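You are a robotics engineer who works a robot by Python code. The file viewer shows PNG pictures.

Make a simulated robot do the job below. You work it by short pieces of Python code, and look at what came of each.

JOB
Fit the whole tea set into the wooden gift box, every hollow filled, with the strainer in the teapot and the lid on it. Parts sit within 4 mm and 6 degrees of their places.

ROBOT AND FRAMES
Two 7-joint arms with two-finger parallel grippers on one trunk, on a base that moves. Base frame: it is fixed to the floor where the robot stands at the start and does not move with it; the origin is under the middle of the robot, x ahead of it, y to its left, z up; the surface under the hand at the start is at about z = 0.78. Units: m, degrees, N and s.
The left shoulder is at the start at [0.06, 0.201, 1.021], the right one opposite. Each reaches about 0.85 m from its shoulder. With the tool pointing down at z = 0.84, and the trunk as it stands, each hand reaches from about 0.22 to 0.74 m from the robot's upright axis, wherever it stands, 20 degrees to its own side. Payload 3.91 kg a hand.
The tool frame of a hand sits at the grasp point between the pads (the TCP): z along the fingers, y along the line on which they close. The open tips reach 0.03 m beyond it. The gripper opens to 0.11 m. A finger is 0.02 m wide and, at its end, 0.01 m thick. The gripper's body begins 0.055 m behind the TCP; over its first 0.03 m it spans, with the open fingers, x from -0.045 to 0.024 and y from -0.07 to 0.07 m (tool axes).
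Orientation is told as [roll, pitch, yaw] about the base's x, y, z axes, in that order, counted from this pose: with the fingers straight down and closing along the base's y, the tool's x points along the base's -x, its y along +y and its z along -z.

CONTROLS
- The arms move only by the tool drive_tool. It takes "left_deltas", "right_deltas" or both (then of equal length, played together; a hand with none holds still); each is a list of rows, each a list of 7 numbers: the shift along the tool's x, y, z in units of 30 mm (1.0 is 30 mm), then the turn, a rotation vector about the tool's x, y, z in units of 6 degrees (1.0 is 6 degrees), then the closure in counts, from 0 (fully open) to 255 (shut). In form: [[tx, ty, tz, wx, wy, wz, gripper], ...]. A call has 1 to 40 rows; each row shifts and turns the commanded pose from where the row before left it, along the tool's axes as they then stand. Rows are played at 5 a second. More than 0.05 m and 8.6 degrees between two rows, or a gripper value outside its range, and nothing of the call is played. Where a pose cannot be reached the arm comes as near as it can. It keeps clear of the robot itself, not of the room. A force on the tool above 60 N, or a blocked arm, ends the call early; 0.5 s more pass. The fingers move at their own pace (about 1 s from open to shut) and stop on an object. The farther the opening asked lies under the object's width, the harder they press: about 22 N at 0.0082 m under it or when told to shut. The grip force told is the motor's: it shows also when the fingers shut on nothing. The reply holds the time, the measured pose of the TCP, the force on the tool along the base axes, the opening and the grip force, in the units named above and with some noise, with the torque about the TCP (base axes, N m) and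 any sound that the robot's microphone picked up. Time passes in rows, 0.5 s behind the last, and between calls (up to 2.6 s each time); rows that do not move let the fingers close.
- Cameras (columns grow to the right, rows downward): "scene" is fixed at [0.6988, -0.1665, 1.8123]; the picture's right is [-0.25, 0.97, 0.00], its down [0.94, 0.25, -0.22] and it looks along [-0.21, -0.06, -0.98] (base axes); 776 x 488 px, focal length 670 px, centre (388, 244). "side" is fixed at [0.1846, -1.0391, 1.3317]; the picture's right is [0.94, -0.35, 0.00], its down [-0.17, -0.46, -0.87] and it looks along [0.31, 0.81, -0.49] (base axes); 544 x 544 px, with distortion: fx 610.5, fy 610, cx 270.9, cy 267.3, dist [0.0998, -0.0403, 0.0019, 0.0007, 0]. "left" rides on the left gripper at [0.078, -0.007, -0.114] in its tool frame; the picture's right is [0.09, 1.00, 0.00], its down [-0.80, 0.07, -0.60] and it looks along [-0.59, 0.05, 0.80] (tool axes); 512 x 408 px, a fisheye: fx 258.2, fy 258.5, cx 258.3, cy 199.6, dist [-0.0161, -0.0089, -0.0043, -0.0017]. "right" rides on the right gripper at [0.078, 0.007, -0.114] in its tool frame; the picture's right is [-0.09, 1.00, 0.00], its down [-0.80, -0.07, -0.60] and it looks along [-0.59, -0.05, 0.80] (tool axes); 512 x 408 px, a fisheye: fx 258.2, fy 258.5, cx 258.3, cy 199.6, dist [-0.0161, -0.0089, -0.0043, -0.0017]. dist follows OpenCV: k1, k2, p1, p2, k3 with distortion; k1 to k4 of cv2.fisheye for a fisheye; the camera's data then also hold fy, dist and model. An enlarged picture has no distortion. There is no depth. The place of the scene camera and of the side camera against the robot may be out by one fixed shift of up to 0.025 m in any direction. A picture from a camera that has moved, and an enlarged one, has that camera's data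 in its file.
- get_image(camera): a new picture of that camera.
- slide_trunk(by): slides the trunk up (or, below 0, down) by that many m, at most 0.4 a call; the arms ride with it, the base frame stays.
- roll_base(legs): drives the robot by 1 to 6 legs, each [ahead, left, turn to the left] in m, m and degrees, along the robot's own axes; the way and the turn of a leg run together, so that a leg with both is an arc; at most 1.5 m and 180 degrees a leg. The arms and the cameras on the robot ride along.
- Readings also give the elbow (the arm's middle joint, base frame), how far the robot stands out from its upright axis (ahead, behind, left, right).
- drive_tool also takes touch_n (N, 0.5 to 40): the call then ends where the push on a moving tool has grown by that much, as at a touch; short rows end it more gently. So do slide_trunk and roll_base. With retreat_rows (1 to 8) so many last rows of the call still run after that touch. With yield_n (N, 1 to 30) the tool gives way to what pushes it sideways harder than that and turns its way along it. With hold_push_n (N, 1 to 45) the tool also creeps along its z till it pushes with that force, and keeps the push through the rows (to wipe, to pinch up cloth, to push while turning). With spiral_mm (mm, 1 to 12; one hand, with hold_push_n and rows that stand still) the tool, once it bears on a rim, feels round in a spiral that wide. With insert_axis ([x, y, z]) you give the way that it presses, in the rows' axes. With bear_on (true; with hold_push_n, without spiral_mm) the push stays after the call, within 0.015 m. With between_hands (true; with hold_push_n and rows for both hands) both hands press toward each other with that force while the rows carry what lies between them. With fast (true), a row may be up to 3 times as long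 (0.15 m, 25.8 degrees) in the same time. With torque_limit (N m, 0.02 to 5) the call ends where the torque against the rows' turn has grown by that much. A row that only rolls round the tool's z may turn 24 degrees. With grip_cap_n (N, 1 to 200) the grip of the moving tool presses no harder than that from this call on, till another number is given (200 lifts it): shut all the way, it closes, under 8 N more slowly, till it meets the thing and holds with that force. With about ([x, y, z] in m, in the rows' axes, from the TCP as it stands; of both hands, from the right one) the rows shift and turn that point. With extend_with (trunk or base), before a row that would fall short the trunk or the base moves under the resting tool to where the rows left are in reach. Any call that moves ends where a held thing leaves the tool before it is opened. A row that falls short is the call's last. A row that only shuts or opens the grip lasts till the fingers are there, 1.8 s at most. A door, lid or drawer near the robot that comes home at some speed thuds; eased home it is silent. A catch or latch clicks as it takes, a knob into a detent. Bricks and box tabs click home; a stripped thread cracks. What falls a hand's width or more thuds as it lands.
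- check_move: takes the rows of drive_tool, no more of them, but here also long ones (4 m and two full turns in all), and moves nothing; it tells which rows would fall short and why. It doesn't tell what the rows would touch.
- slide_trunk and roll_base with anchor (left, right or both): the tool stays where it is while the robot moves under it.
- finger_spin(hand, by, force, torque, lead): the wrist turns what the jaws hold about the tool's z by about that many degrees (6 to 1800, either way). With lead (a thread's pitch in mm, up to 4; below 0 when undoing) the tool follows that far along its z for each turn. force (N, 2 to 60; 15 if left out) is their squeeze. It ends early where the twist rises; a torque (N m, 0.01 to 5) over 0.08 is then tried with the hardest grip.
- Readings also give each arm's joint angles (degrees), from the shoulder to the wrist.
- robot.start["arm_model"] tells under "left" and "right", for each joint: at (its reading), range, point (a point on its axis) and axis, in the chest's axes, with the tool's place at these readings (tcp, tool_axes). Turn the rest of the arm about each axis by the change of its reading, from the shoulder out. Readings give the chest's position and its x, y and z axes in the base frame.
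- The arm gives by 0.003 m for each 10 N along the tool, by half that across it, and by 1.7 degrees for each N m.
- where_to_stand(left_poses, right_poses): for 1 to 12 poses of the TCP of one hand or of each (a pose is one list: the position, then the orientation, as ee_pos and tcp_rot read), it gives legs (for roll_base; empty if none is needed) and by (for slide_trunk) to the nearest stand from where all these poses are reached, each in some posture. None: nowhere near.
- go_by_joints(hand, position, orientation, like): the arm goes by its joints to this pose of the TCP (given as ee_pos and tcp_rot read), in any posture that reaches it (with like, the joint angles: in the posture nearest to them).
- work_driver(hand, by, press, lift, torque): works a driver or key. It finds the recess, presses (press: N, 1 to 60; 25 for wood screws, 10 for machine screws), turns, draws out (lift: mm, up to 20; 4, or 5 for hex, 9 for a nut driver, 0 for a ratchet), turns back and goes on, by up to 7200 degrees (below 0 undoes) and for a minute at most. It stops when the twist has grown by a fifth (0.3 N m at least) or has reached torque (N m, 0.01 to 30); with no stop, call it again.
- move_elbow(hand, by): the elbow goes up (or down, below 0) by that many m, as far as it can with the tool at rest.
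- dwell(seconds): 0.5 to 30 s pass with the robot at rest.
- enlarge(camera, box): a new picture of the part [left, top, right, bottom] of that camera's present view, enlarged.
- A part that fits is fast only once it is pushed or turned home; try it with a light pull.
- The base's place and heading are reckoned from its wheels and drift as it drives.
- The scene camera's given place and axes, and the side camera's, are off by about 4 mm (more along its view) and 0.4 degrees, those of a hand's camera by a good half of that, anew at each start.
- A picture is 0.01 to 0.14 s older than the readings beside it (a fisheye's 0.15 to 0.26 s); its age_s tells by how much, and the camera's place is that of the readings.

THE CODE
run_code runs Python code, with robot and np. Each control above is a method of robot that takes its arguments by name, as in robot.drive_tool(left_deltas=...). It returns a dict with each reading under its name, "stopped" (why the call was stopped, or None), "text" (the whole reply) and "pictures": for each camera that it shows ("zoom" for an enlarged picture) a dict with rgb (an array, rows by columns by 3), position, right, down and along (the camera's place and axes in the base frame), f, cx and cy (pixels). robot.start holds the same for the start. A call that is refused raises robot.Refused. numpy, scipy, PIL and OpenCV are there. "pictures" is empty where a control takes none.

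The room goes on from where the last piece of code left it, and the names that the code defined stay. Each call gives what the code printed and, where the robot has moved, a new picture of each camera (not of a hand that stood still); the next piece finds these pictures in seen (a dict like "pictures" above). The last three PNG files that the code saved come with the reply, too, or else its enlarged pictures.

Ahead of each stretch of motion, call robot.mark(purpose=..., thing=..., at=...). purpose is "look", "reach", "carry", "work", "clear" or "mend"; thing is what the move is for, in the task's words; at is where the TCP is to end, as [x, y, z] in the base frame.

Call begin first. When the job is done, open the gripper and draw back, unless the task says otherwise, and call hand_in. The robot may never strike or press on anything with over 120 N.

Request:
begin()

```text
The code runs in /workdir/runs/start0.
time_s: 0.0
left_ee_pos: [0.446, 0.024, 1.0365]
left_tcp_rot: [-0.1, 0.1, 0.0]
left_contact_force: [-0.1, -0.1, -0.9]
left_moment: [0.05, 0.0, 0.0]
left_gripper_width: 0.1101
left_grip_force: 0.0
left_joint angles: [-35.9, 31.3, -5.4, 85.8, -14.9, 74.1, 36.6]
left_elbow: [0.2016, 0.2042, 1.3286]
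right_ee_pos: [0.3869, -0.3224, 1.14]
right_tcp_rot: [0.1, 0.1, -0.1]
right_contact_force: [-0.2, -0.1, -0.4]
right_moment: [0.03, 0.04, -0.01]
right_gripper_width: 0.1101
right_grip_force: 0.0
right_joint angles: [17.8, 2.5, 18.3, 86.0, -20.8, 91.6, 0.0]
right_elbow: [0.0724, -0.319, 1.3386]
trunk travel left (down, up): [-0.465, 0.125]
robot x, y, heading: [0.0009, 0.0007, 0.1]
stands out: [0.497, 0.287, 0.297, 0.393]
chest position: [0.002, -0.0, 1.0212]
chest axes: [[1.0, 0.0, -0.0015], [0.0, 1.0, 0.0007], [0.0015, -0.0007, 1.0]]
at 0 s; pictures: scene, right, left, side
```

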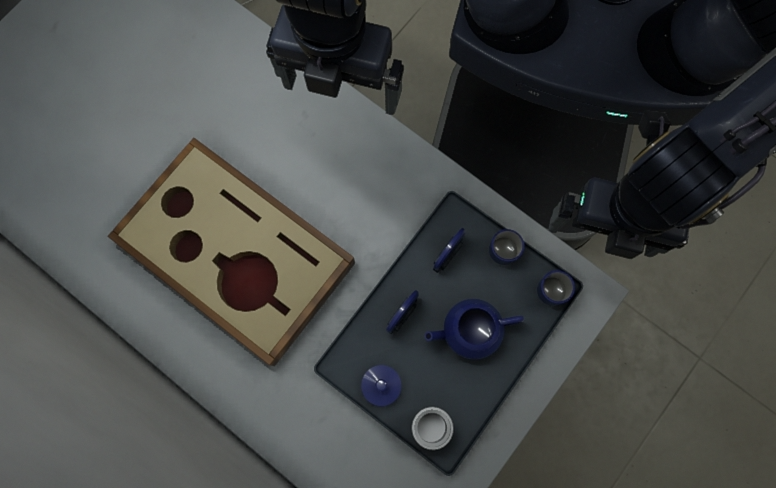

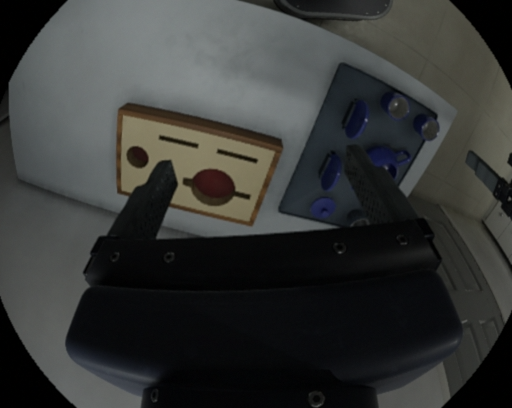

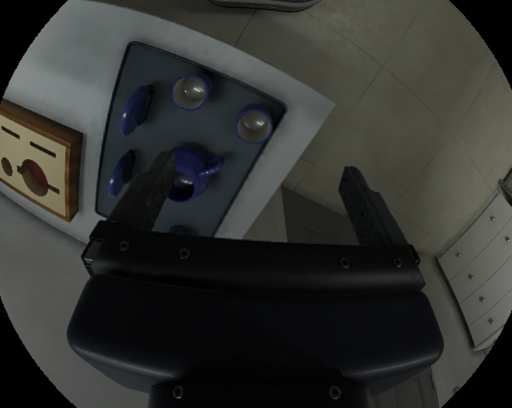

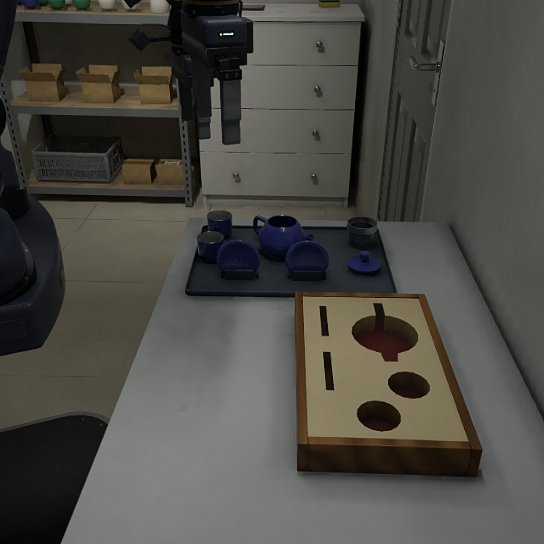

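```python
from PIL import Image
import json
def save(p,name): Image.fromarray(p['rgb']).save(name)
print(robot.start.keys())
print(json.dumps(robot.start['arm_model'],default=str))
for k,p in robot.start['pictures'].items():
    print(k,{a:b for a,b in p.items() if a!='rgb'})
z1=robot.enlarge(camera='scene',box=[300,180,600,480])['pictures']['zoom']
z2=robot.enlarge(camera='scene',box=[95,120,365,380])['pictures']['zoom']
z3=robot.enlarge(camera='side',box=[180,190,400,310])['pictures']['zoom']
for z in (z1,z2,z3): print(z['rgb'].shape,{a:b for a,b in z.items() if a!='rgb'})
```

```text
dict_keys(['stopped', 'text', 'time_s', 'left_ee_pos', 'left_tcp_rot', 'left_contact_force', 'left_moment', 'left_gripper_width', 'left_grip_force', 'left_joint angles', 'left_elbow', 'right_ee_pos', 'right_tcp_rot', 'right_contact_force', 'right_moment', 'right_gripper_width', 'right_grip_force', 'right_joint angles', 'right_elbow', 'trunk travel left (down, up)', 'robot x, y, heading', 'stands out', 'chest position', 'chest axes', 'pictures', 'arm_model'])
{"left": {"at": [-35.92, 31.31, -5.37, 85.81, -14.89, 74.09, 36.58], "range": [[-129.0, 129.0], [-84.0, 118.0], [-147.0, 147.0], [2.0, 152.0], [-164.0, 164.0], [-115.0, 115.0], [-172.0, 172.0]], "point": [[0.0587, 0.1468, -0.151], [0.0584, 0.2021, 0.0002], [0.101, 0.2029, 0.0922], [0.2002, 0.2046, 0.307], [0.2774, 0.1473, 0.2798], [0.4414, 0.0257, 0.2221], [0.4415, 0.0257, 0.1521]], "axis": [[-0.0014, 0.3436, 0.9391], [0.5871, 0.7605, -0.2773], [-0.4195, -0.0072, -0.9078], [0.5198, 0.8179, -0.2467], [-0.7729, 0.5732, 0.2721], [0.5959, 0.8031, 0.0006], [-0.0021, 0.0008, 1.0]], "slides": [false, false, false, false, false, false, false], "tcp": [0.4418, 0.0256, 0.0171], "tool_axes": [[-1.0, -0.0001, -0.0021], [-0.0001, 1.0, -0.0008], [0.0021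, -0.0008, -1.0]]}, "right": {"at": [17.75, 2.49, 18.3, 86.05, -20.81, 91.63, -0.02], "range": [[-129.0, 129.0], [-84.0, 118.0], [-147.0, 147.0], [2.0, 152.0], [-164.0, 164.0], [-115.0, 115.0], [-172.0, 172.0]], "point": [[0.0587, -0.1456, -0.1508], [0.0584, -0.2007, 0.0005], [0.0625, -0.2366, 0.0952], [0.072, -0.3205, 0.3162], [0.1718, -0.3206, 0.3193], [0.3838, -0.3208, 0.3258], [0.384, -0.3208, 0.2558]], "axis": [[0.0014, 0.3422, -0.9396], [0.3044, 0.8949, 0.3264], [0.04, -0.3544, 0.9343], [-0.0098, 0.9348, 0.355], [0.9995, -0.0011, 0.0306], [0.0011, 1.0, 0.0], [0.0021, 0.0, -1.0]], "slides": [false, false, false, false, false, false, false], "tcp": [0.3843, -0.3208, 0.1208], "tool_axes": [[-1.0, 0.0008, -0.0021], [0.0008, 1.0, 0.0], [0.0021, 0.0, -1.0]]}}
scene {'position': array([ 0.6988, -0.1665,  1.8123]), 'right': array([-0.2538,  0.9672,  0.    ]), 'down': array([ 0.9435,  0.2476, -0.2201]), 'along': array([-0.2129, -0.0559, -0.9755]), 'f': 670.4, 'cx': 388.0, 'cy': 244.0, 'age_s': 0.108}
right {'position': array([ 0.312 , -0.3161,  1.2536]), 'right': array([0.0894, 0.9959, 0.0014]), 'down': array([ 0.8018, -0.0728,  0.5932]), 'along': array([ 0.5909, -0.052 , -0.805 ]), 'f': 258.2, 'cx': 258.3, 'cy': 199.6, 'fy': 258.5, 'dist': array([-0.0161, -0.0089, -0.0043, -0.0017]), 'model': 'fisheye', 'age_s': 0.194}
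left {'position': array([0.3666, 0.0174, 1.1515]), 'right': array([-0.0881,  0.9961, -0.0013]), 'down': array([0.8003, 0.0716, 0.5953]), 'along': array([ 0.593 ,  0.0515, -0.8035]), 'f': 258.2, 'cx': 258.3, 'cy': 199.6, 'fy': 258.5, 'dist': array([-0.0161, -0.0089, -0.0043, -0.0017]), 'model': 'fisheye', 'age_s': 0.183}
side {'position': array([ 0.1846, -1.0391,  1.3317]), 'right': array([ 0.9361, -0.3518,  0.    ]), 'down': array([-0.1736, -0.4619, -0.8698]), 'along': array([ 0.306 ,  0.8142, -0.4934]), 'f': 610.5, 'cx': 270.9, 'cy': 267.3, 'fy': 610.0, 'dist': array([ 0.0998, -0.0403,  0.0019,  0.0007,  0.    ]), 'model': 'radial', 'age_s': 0.055}
(488, 776, 3) {'position': array([ 0.6988, -0.1665,  1.8123]), 'right': array([-0.2538,  0.9672,  0.    ]), 'down': array([ 0.9435,  0.2476, -0.2201]), 'along': array([-0.2129, -0.0559, -0.9755]), 'f': 1090.5, 'cx': 287.1, 'cy': 104.1, 'age_s': 0.108}
(488, 776, 3) {'position': array([ 0.6988, -0.1665,  1.8123]), 'right': array([-0.2538,  0.9672,  0.    ]), 'down': array([ 0.9435,  0.2476, -0.2201]), 'along': array([-0.2129, -0.0559, -0.9755]), 'f': 1258.3, 'cx': 684.6, 'cy': 232.7, 'age_s': 0.108}
(544, 544, 3) {'position': array([ 0.1846, -1.0391,  1.3317]), 'right': array([ 0.9361, -0.3518,  0.    ]), 'down': array([-0.1736, -0.4619, -0.8698]), 'along': array([ 0.306 ,  0.8142, -0.4934]), 'f': 1515.1, 'cx': 224.9, 'cy': 314.9, 'age_s': 0.055}
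at 0 s; pictures: 002_zoom.png, 003_zoom.png, 004_zoom.png
```

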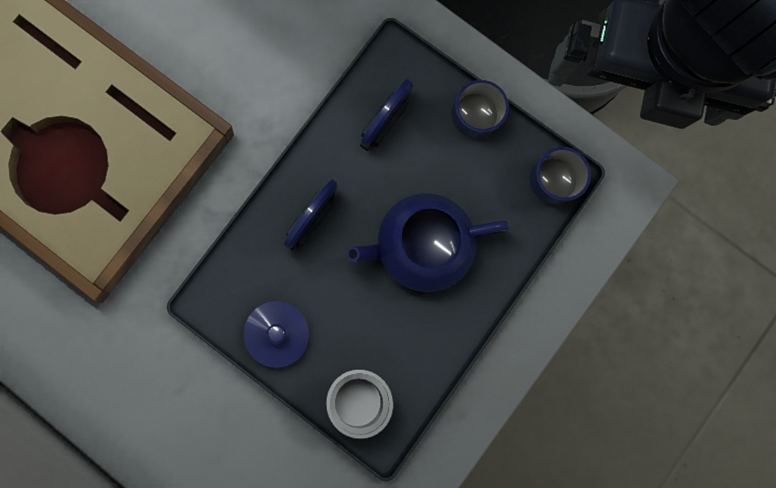

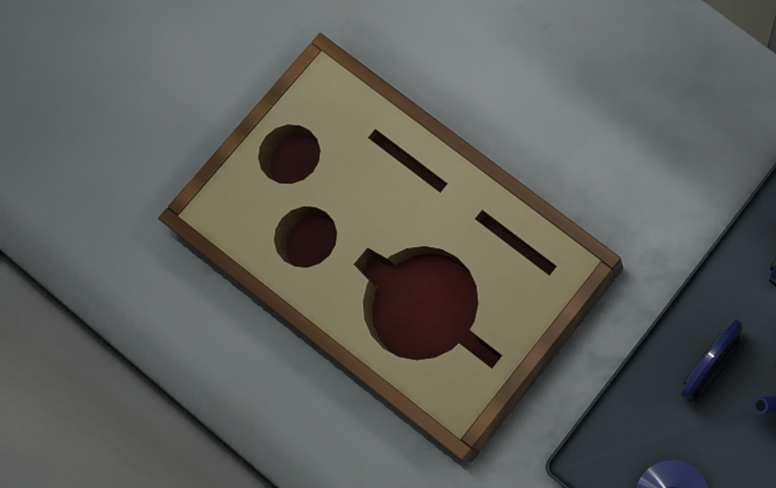

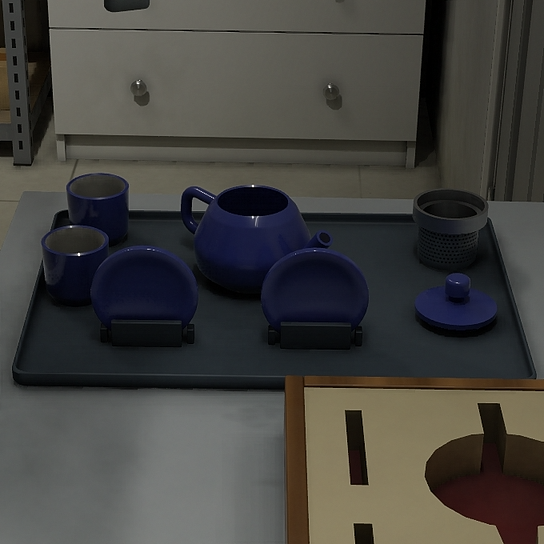

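```python
Z={}
def zoom(cam,cx,cy,k=6,name=None):
    W,H={'scene':(776,488),'side':(544,544),'left':(512,408),'right':(512,408)}[cam]
    w,h=W/k,H/k
    l=int(round(min(max(cx-w/2,0),W-w)));t=int(round(min(max(cy-h/2,0),H-h)))
    p=robot.enlarge(camera=cam,box=[l,t,int(round(l+w)),int(round(t+h))])['pictures']['zoom']
    if name: Z[name]=p
    return p
def bright(p,g=0.6,s=1):
    a=(255*(p['rgb']/255.)**g).astype(np.uint8)
    im=Image.fromarray(a)
    if s!=1: im=im.resize((int(im.width*s),int(im.height*s)),Image.BICUBIC)
    return im
zoom('scene',474,328,6,'s_pot'); zoom('side',282,238,6,'d_pot'); zoom('side',225,245,6,'d_cups')
for n in ('s_pot','d_pot','d_cups'): bright(Z[n],0.6,1.5).save(n+'.png')
```

```text
at 0 s; pictures: s_pot.png, d_pot.png, d_cups.png
```

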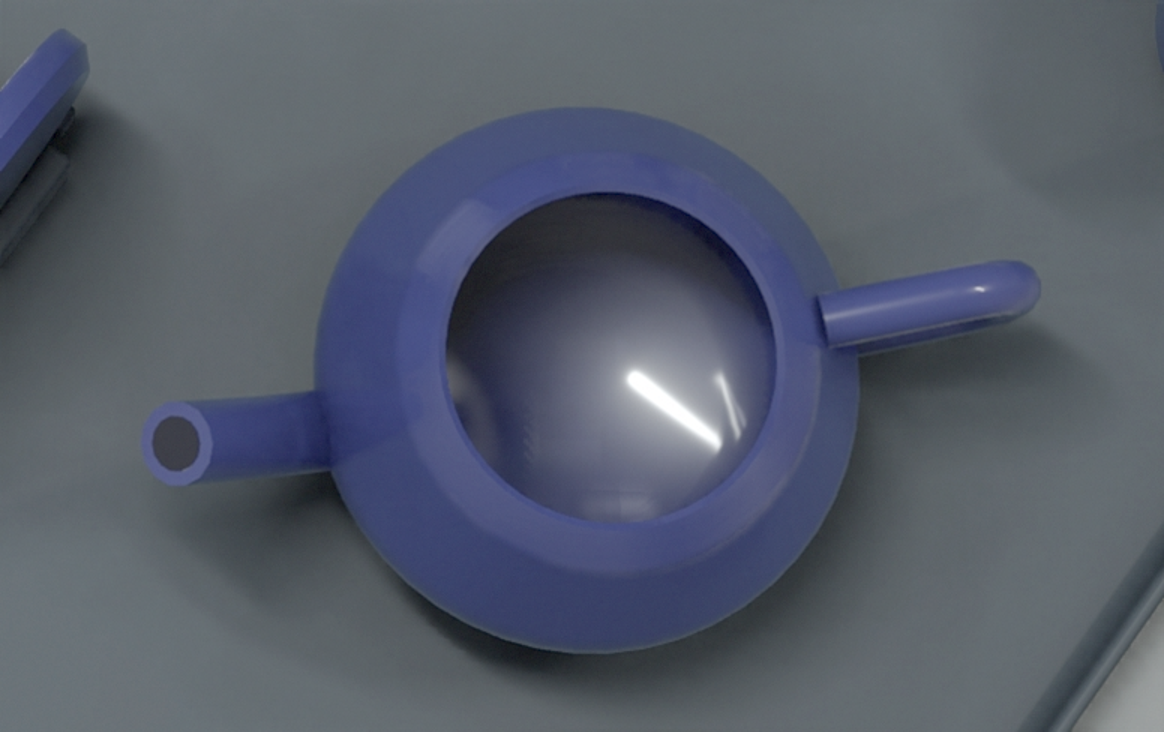

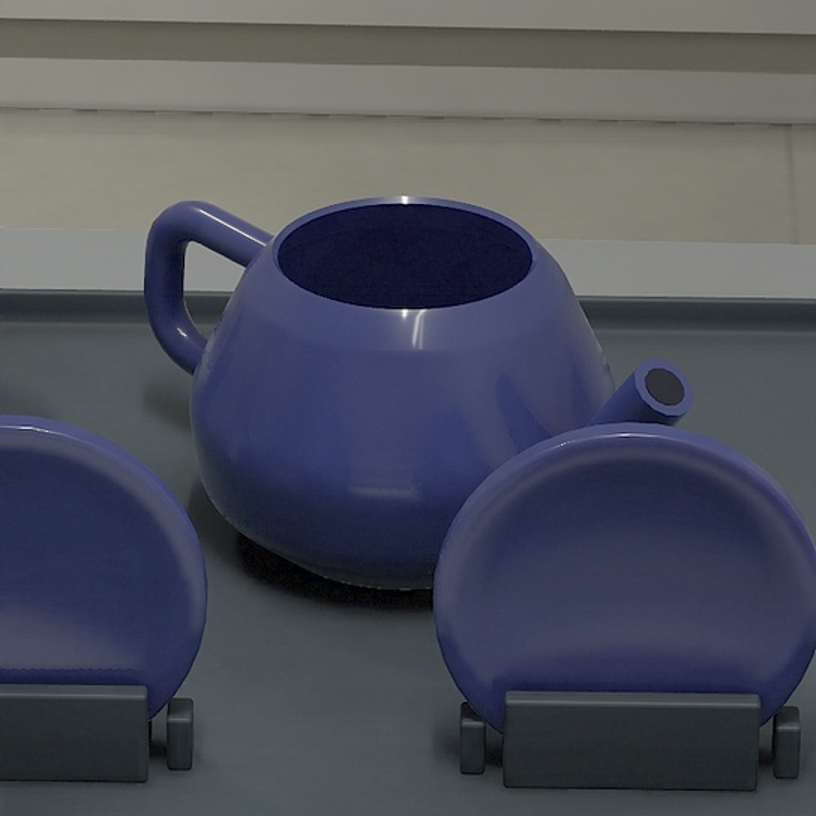

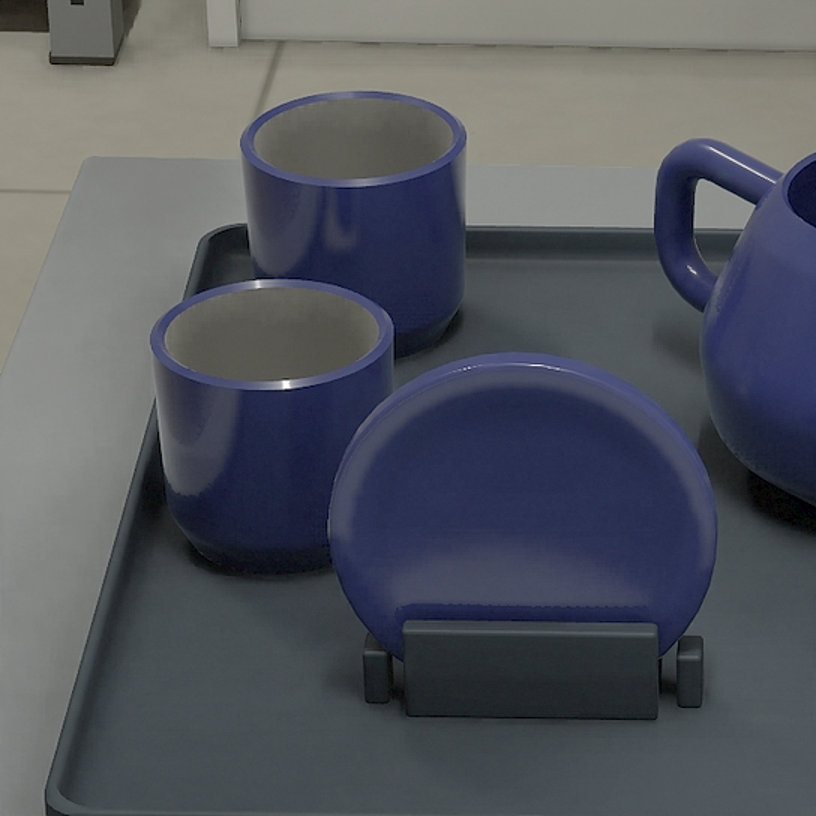

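```python
zoom('scene',406,406,5,'s_lid'); zoom('side',352,248,6,'d_lid'); zoom('scene',428,280,4,'s_sau')
for n in ('s_lid','d_lid','s_sau'): bright(Z[n],0.6,1.5).save(n+'.png')
```

```text
at 0 s; pictures: s_lid.png, d_lid.png, s_sau.png
```

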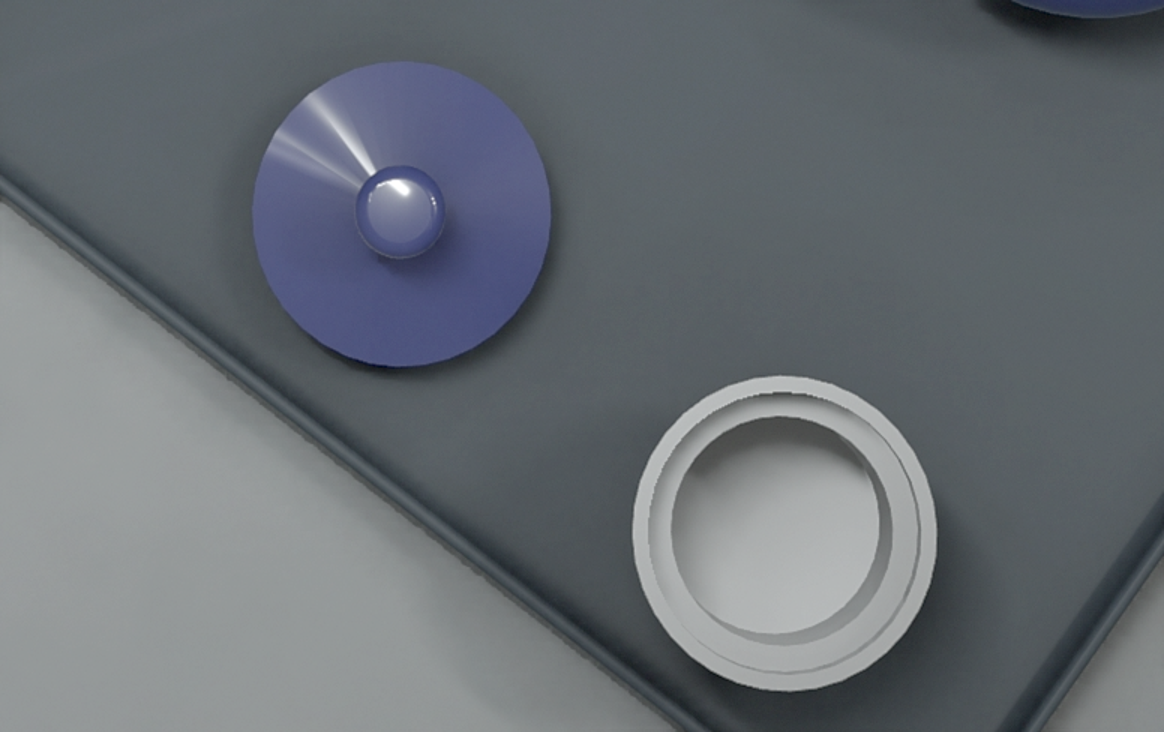

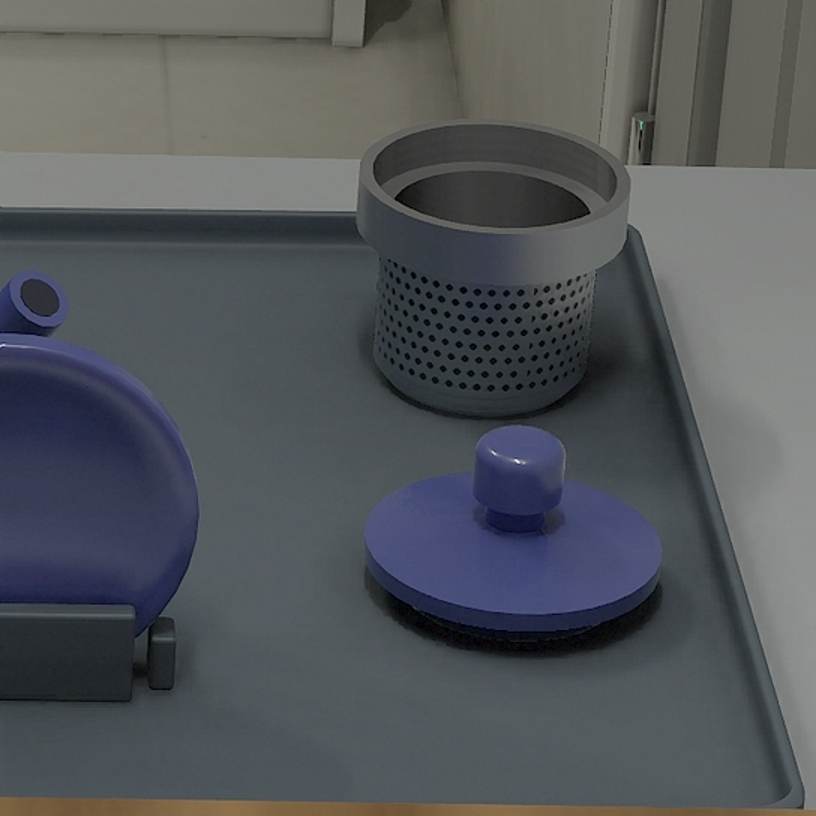

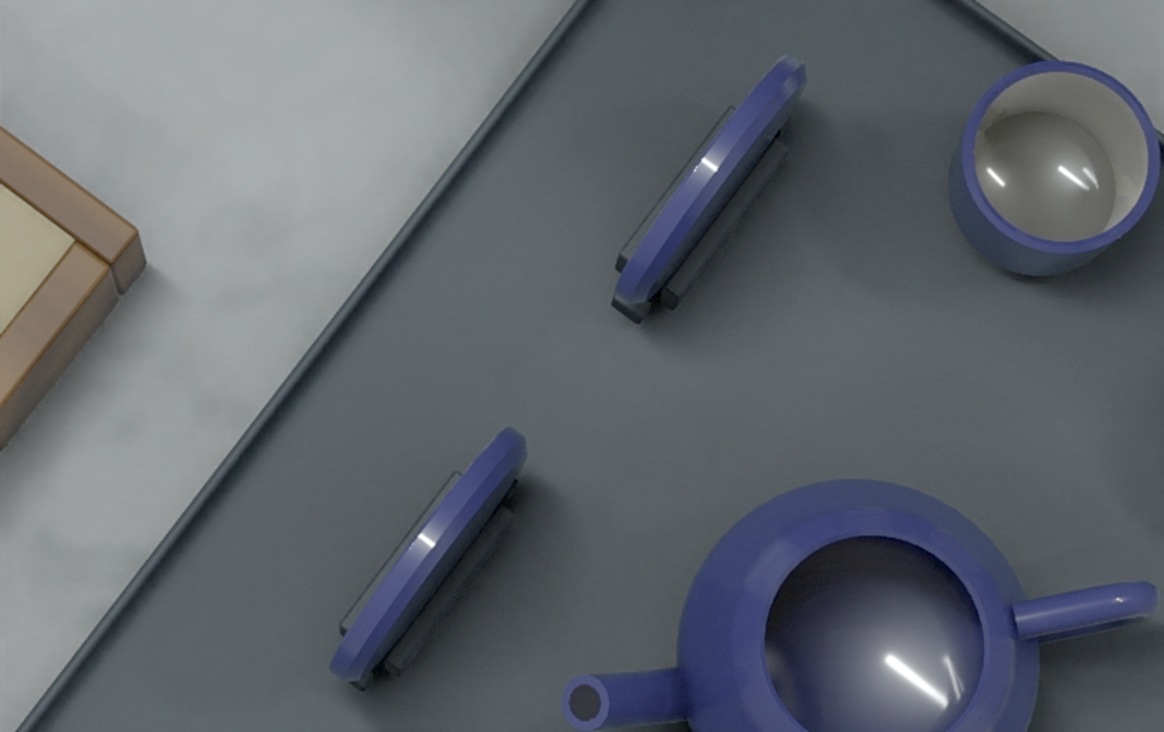

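```python
zoom('scene',250,283,6,'s_hpot'); zoom('side',385,335,6,'d_hpot'); zoom('side',388,384,2.6,'d_box')
for n in ('s_hpot','d_hpot'): bright(Z[n],0.6,1.5).save(n+'.png')
bright(Z['d_box'],0.6,2).save('d_box.png')
```

```text
at 0 s; pictures: s_hpot.png, d_hpot.png, d_box.png
```

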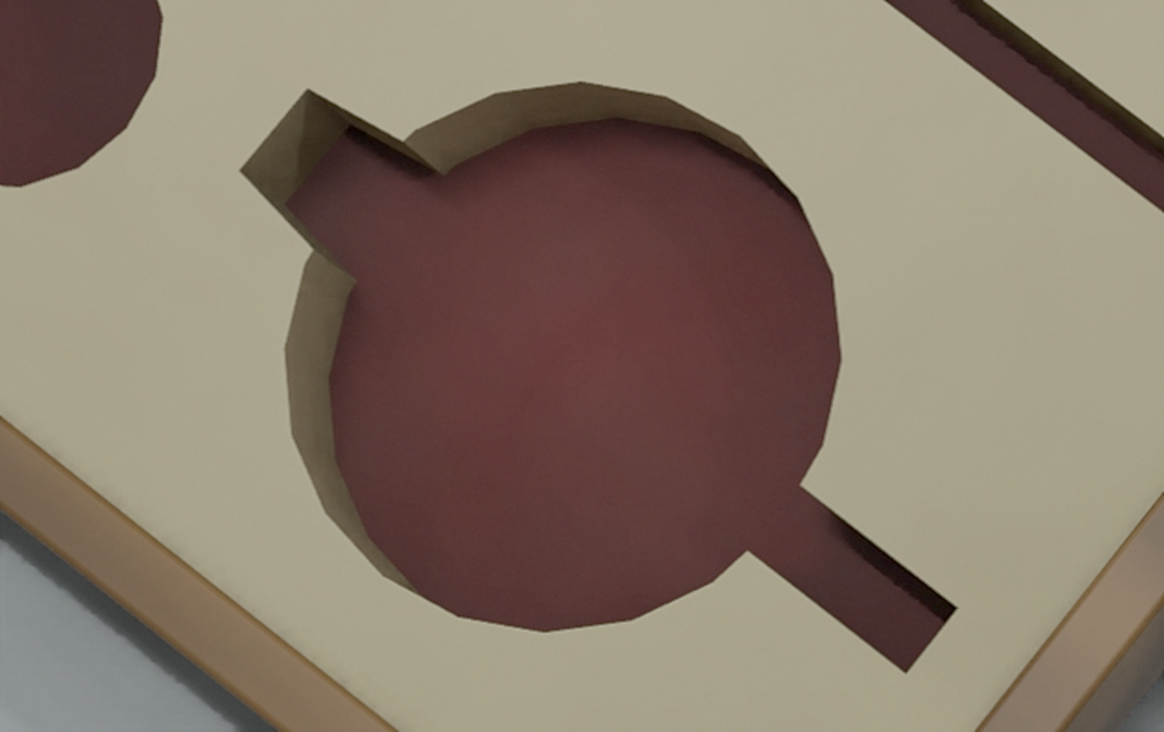

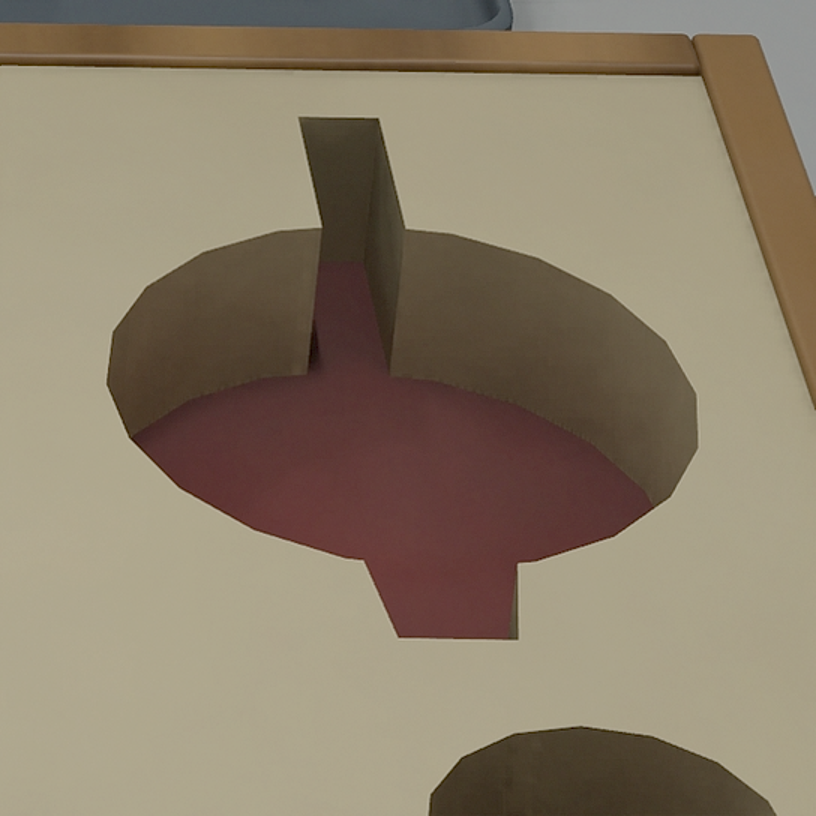

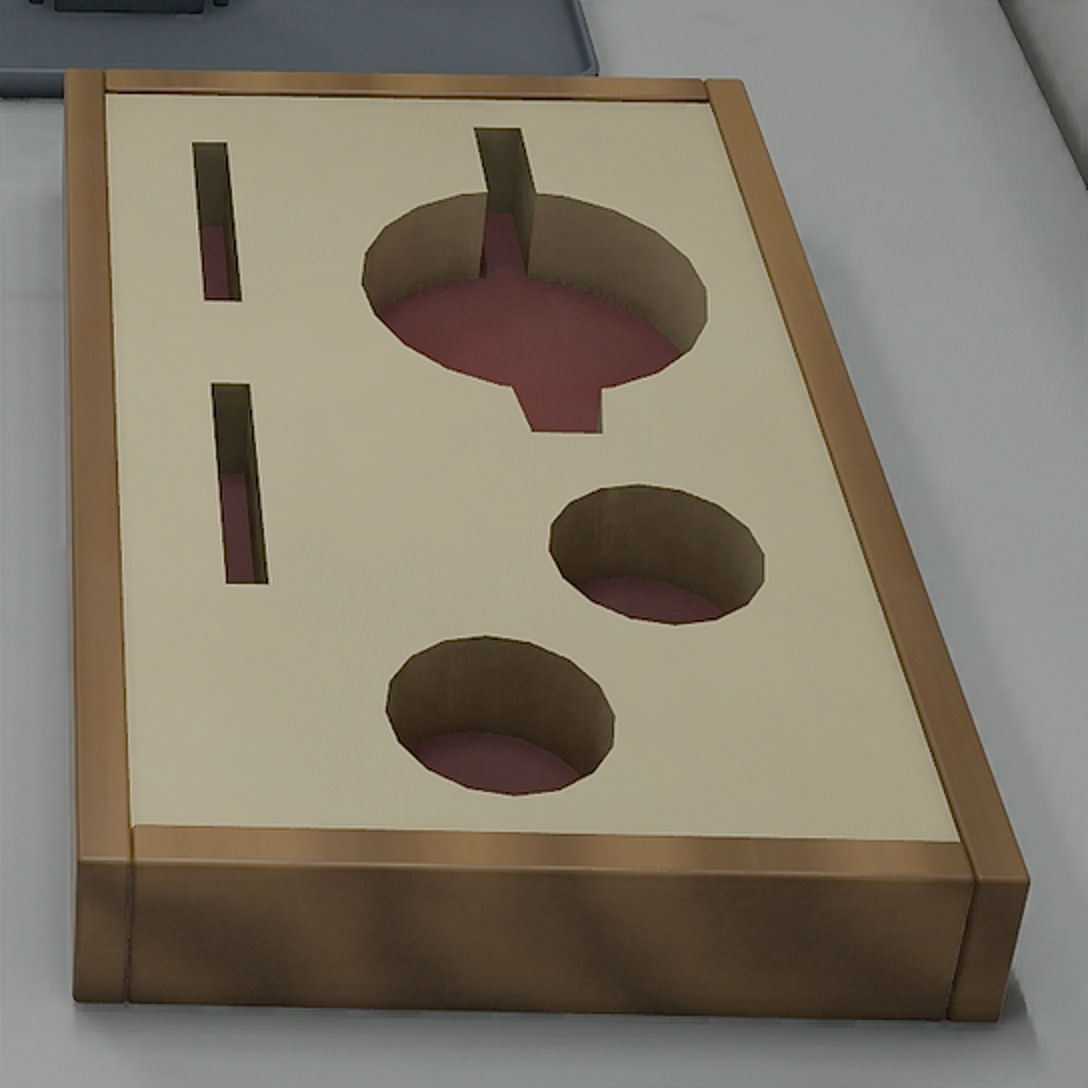

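```python
zoom('right',198,163,2.6,'r_box'); zoom('right',365,145,2.4,'r_tray'); zoom('left',195,130,2.2,'l_tray')
for n in ('r_box','r_tray','l_tray'): bright(Z[n],0.6,2).save(n+'.png'); print({a:b for a,b in Z[n].items() if a!='rgb'},Z[n]['rgb'].shape)
```

```text
{'position': array([ 0.312 , -0.3161,  1.2536]), 'right': array([0.0894, 0.9959, 0.0014]), 'down': array([ 0.8018, -0.0728,  0.5932]), 'along': array([ 0.5909, -0.052 , -0.805 ]), 'f': 542.6, 'cx': 423.7, 'cy': 356.8, 'age_s': 0.194} (512, 512, 3)
{'position': array([ 0.312 , -0.3161,  1.2536]), 'right': array([0.0894, 0.9959, 0.0014]), 'down': array([ 0.8018, -0.0728,  0.5932]), 'along': array([ 0.5909, -0.052 , -0.805 ]), 'f': 376.9, 'cx': 0.2, 'cy': 393.3, 'age_s': 0.194} (512, 512, 3)
{'position': array([0.3666, 0.0174, 1.1515]), 'right': array([-0.0881,  0.9961, -0.0013]), 'down': array([0.8003, 0.0716, 0.5953]), 'along': array([ 0.593 ,  0.0515, -0.8035]), 'f': 389.6, 'cx': 415.1, 'cy': 423.3, 'age_s': 0.183} (512, 512, 3)
at 0 s; pictures: r_box.png, r_tray.png, l_tray.png
```

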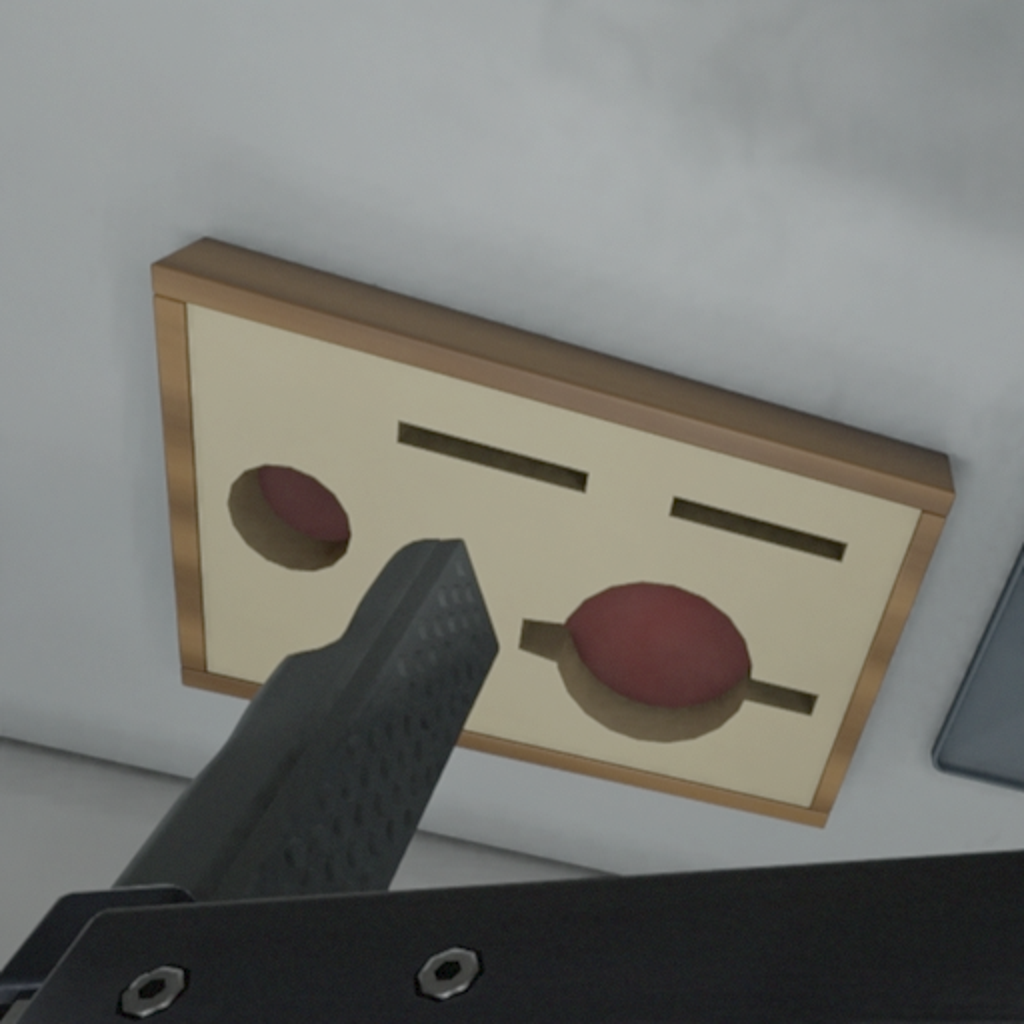

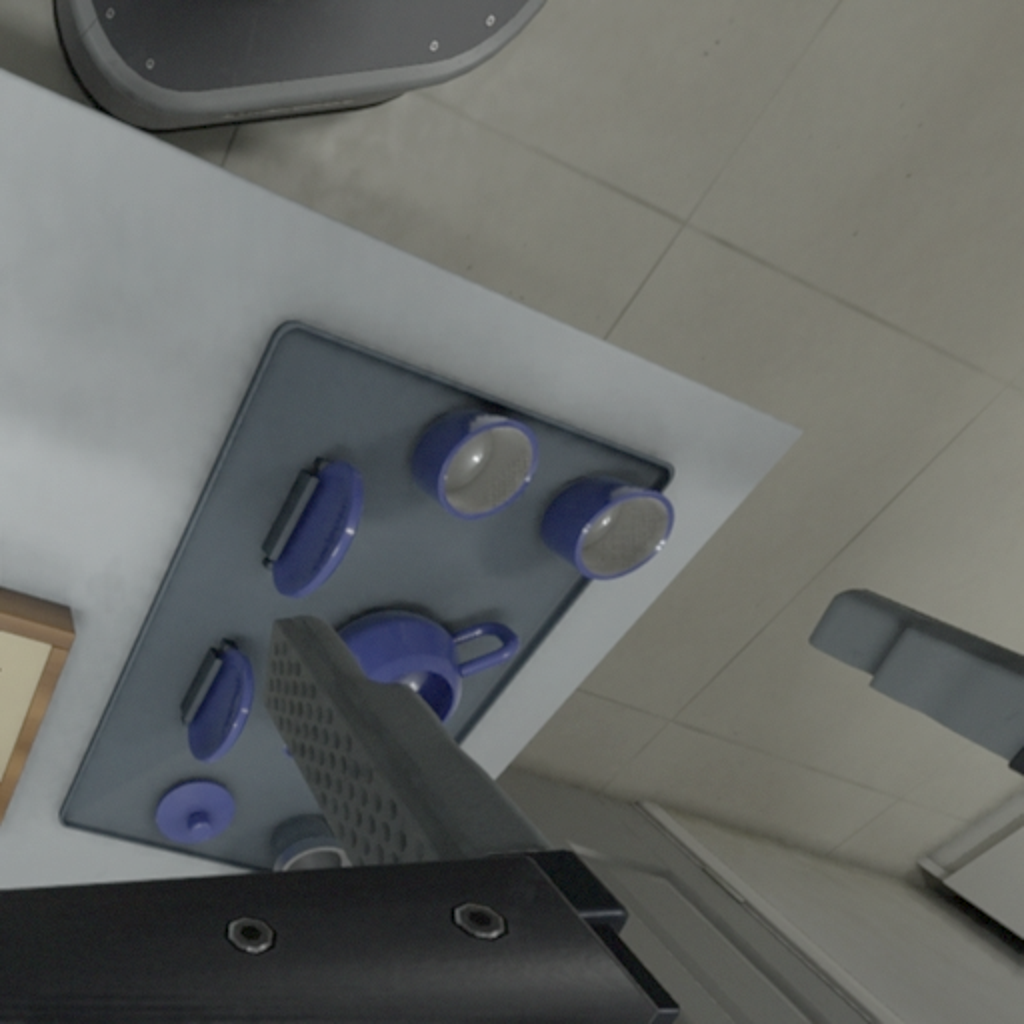

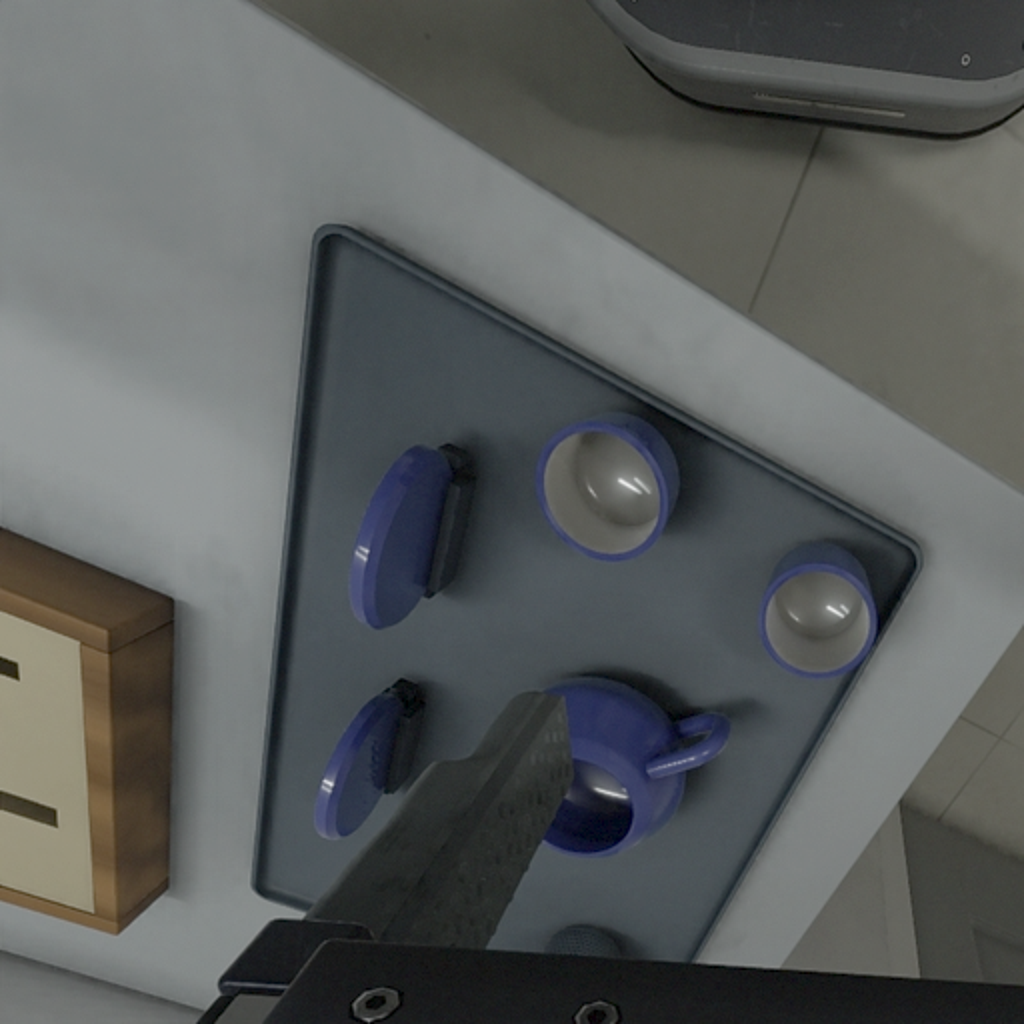

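```python
zoom('scene',270,228,5.5,'s_slots'); zoom('scene',182,224,5.5,'s_hcups'); zoom('scene',532,267,5.5,'s_cups')
for n in ('s_slots','s_hcups','s_cups'): bright(Z[n],0.6,1.5).save(n+'.png')
Z['s_tray']=z1;Z['s_box']=z2;Z['d_tray']=z3
```

```text
at 0 s; pictures: s_slots.png, s_hcups.png, s_cups.png
```

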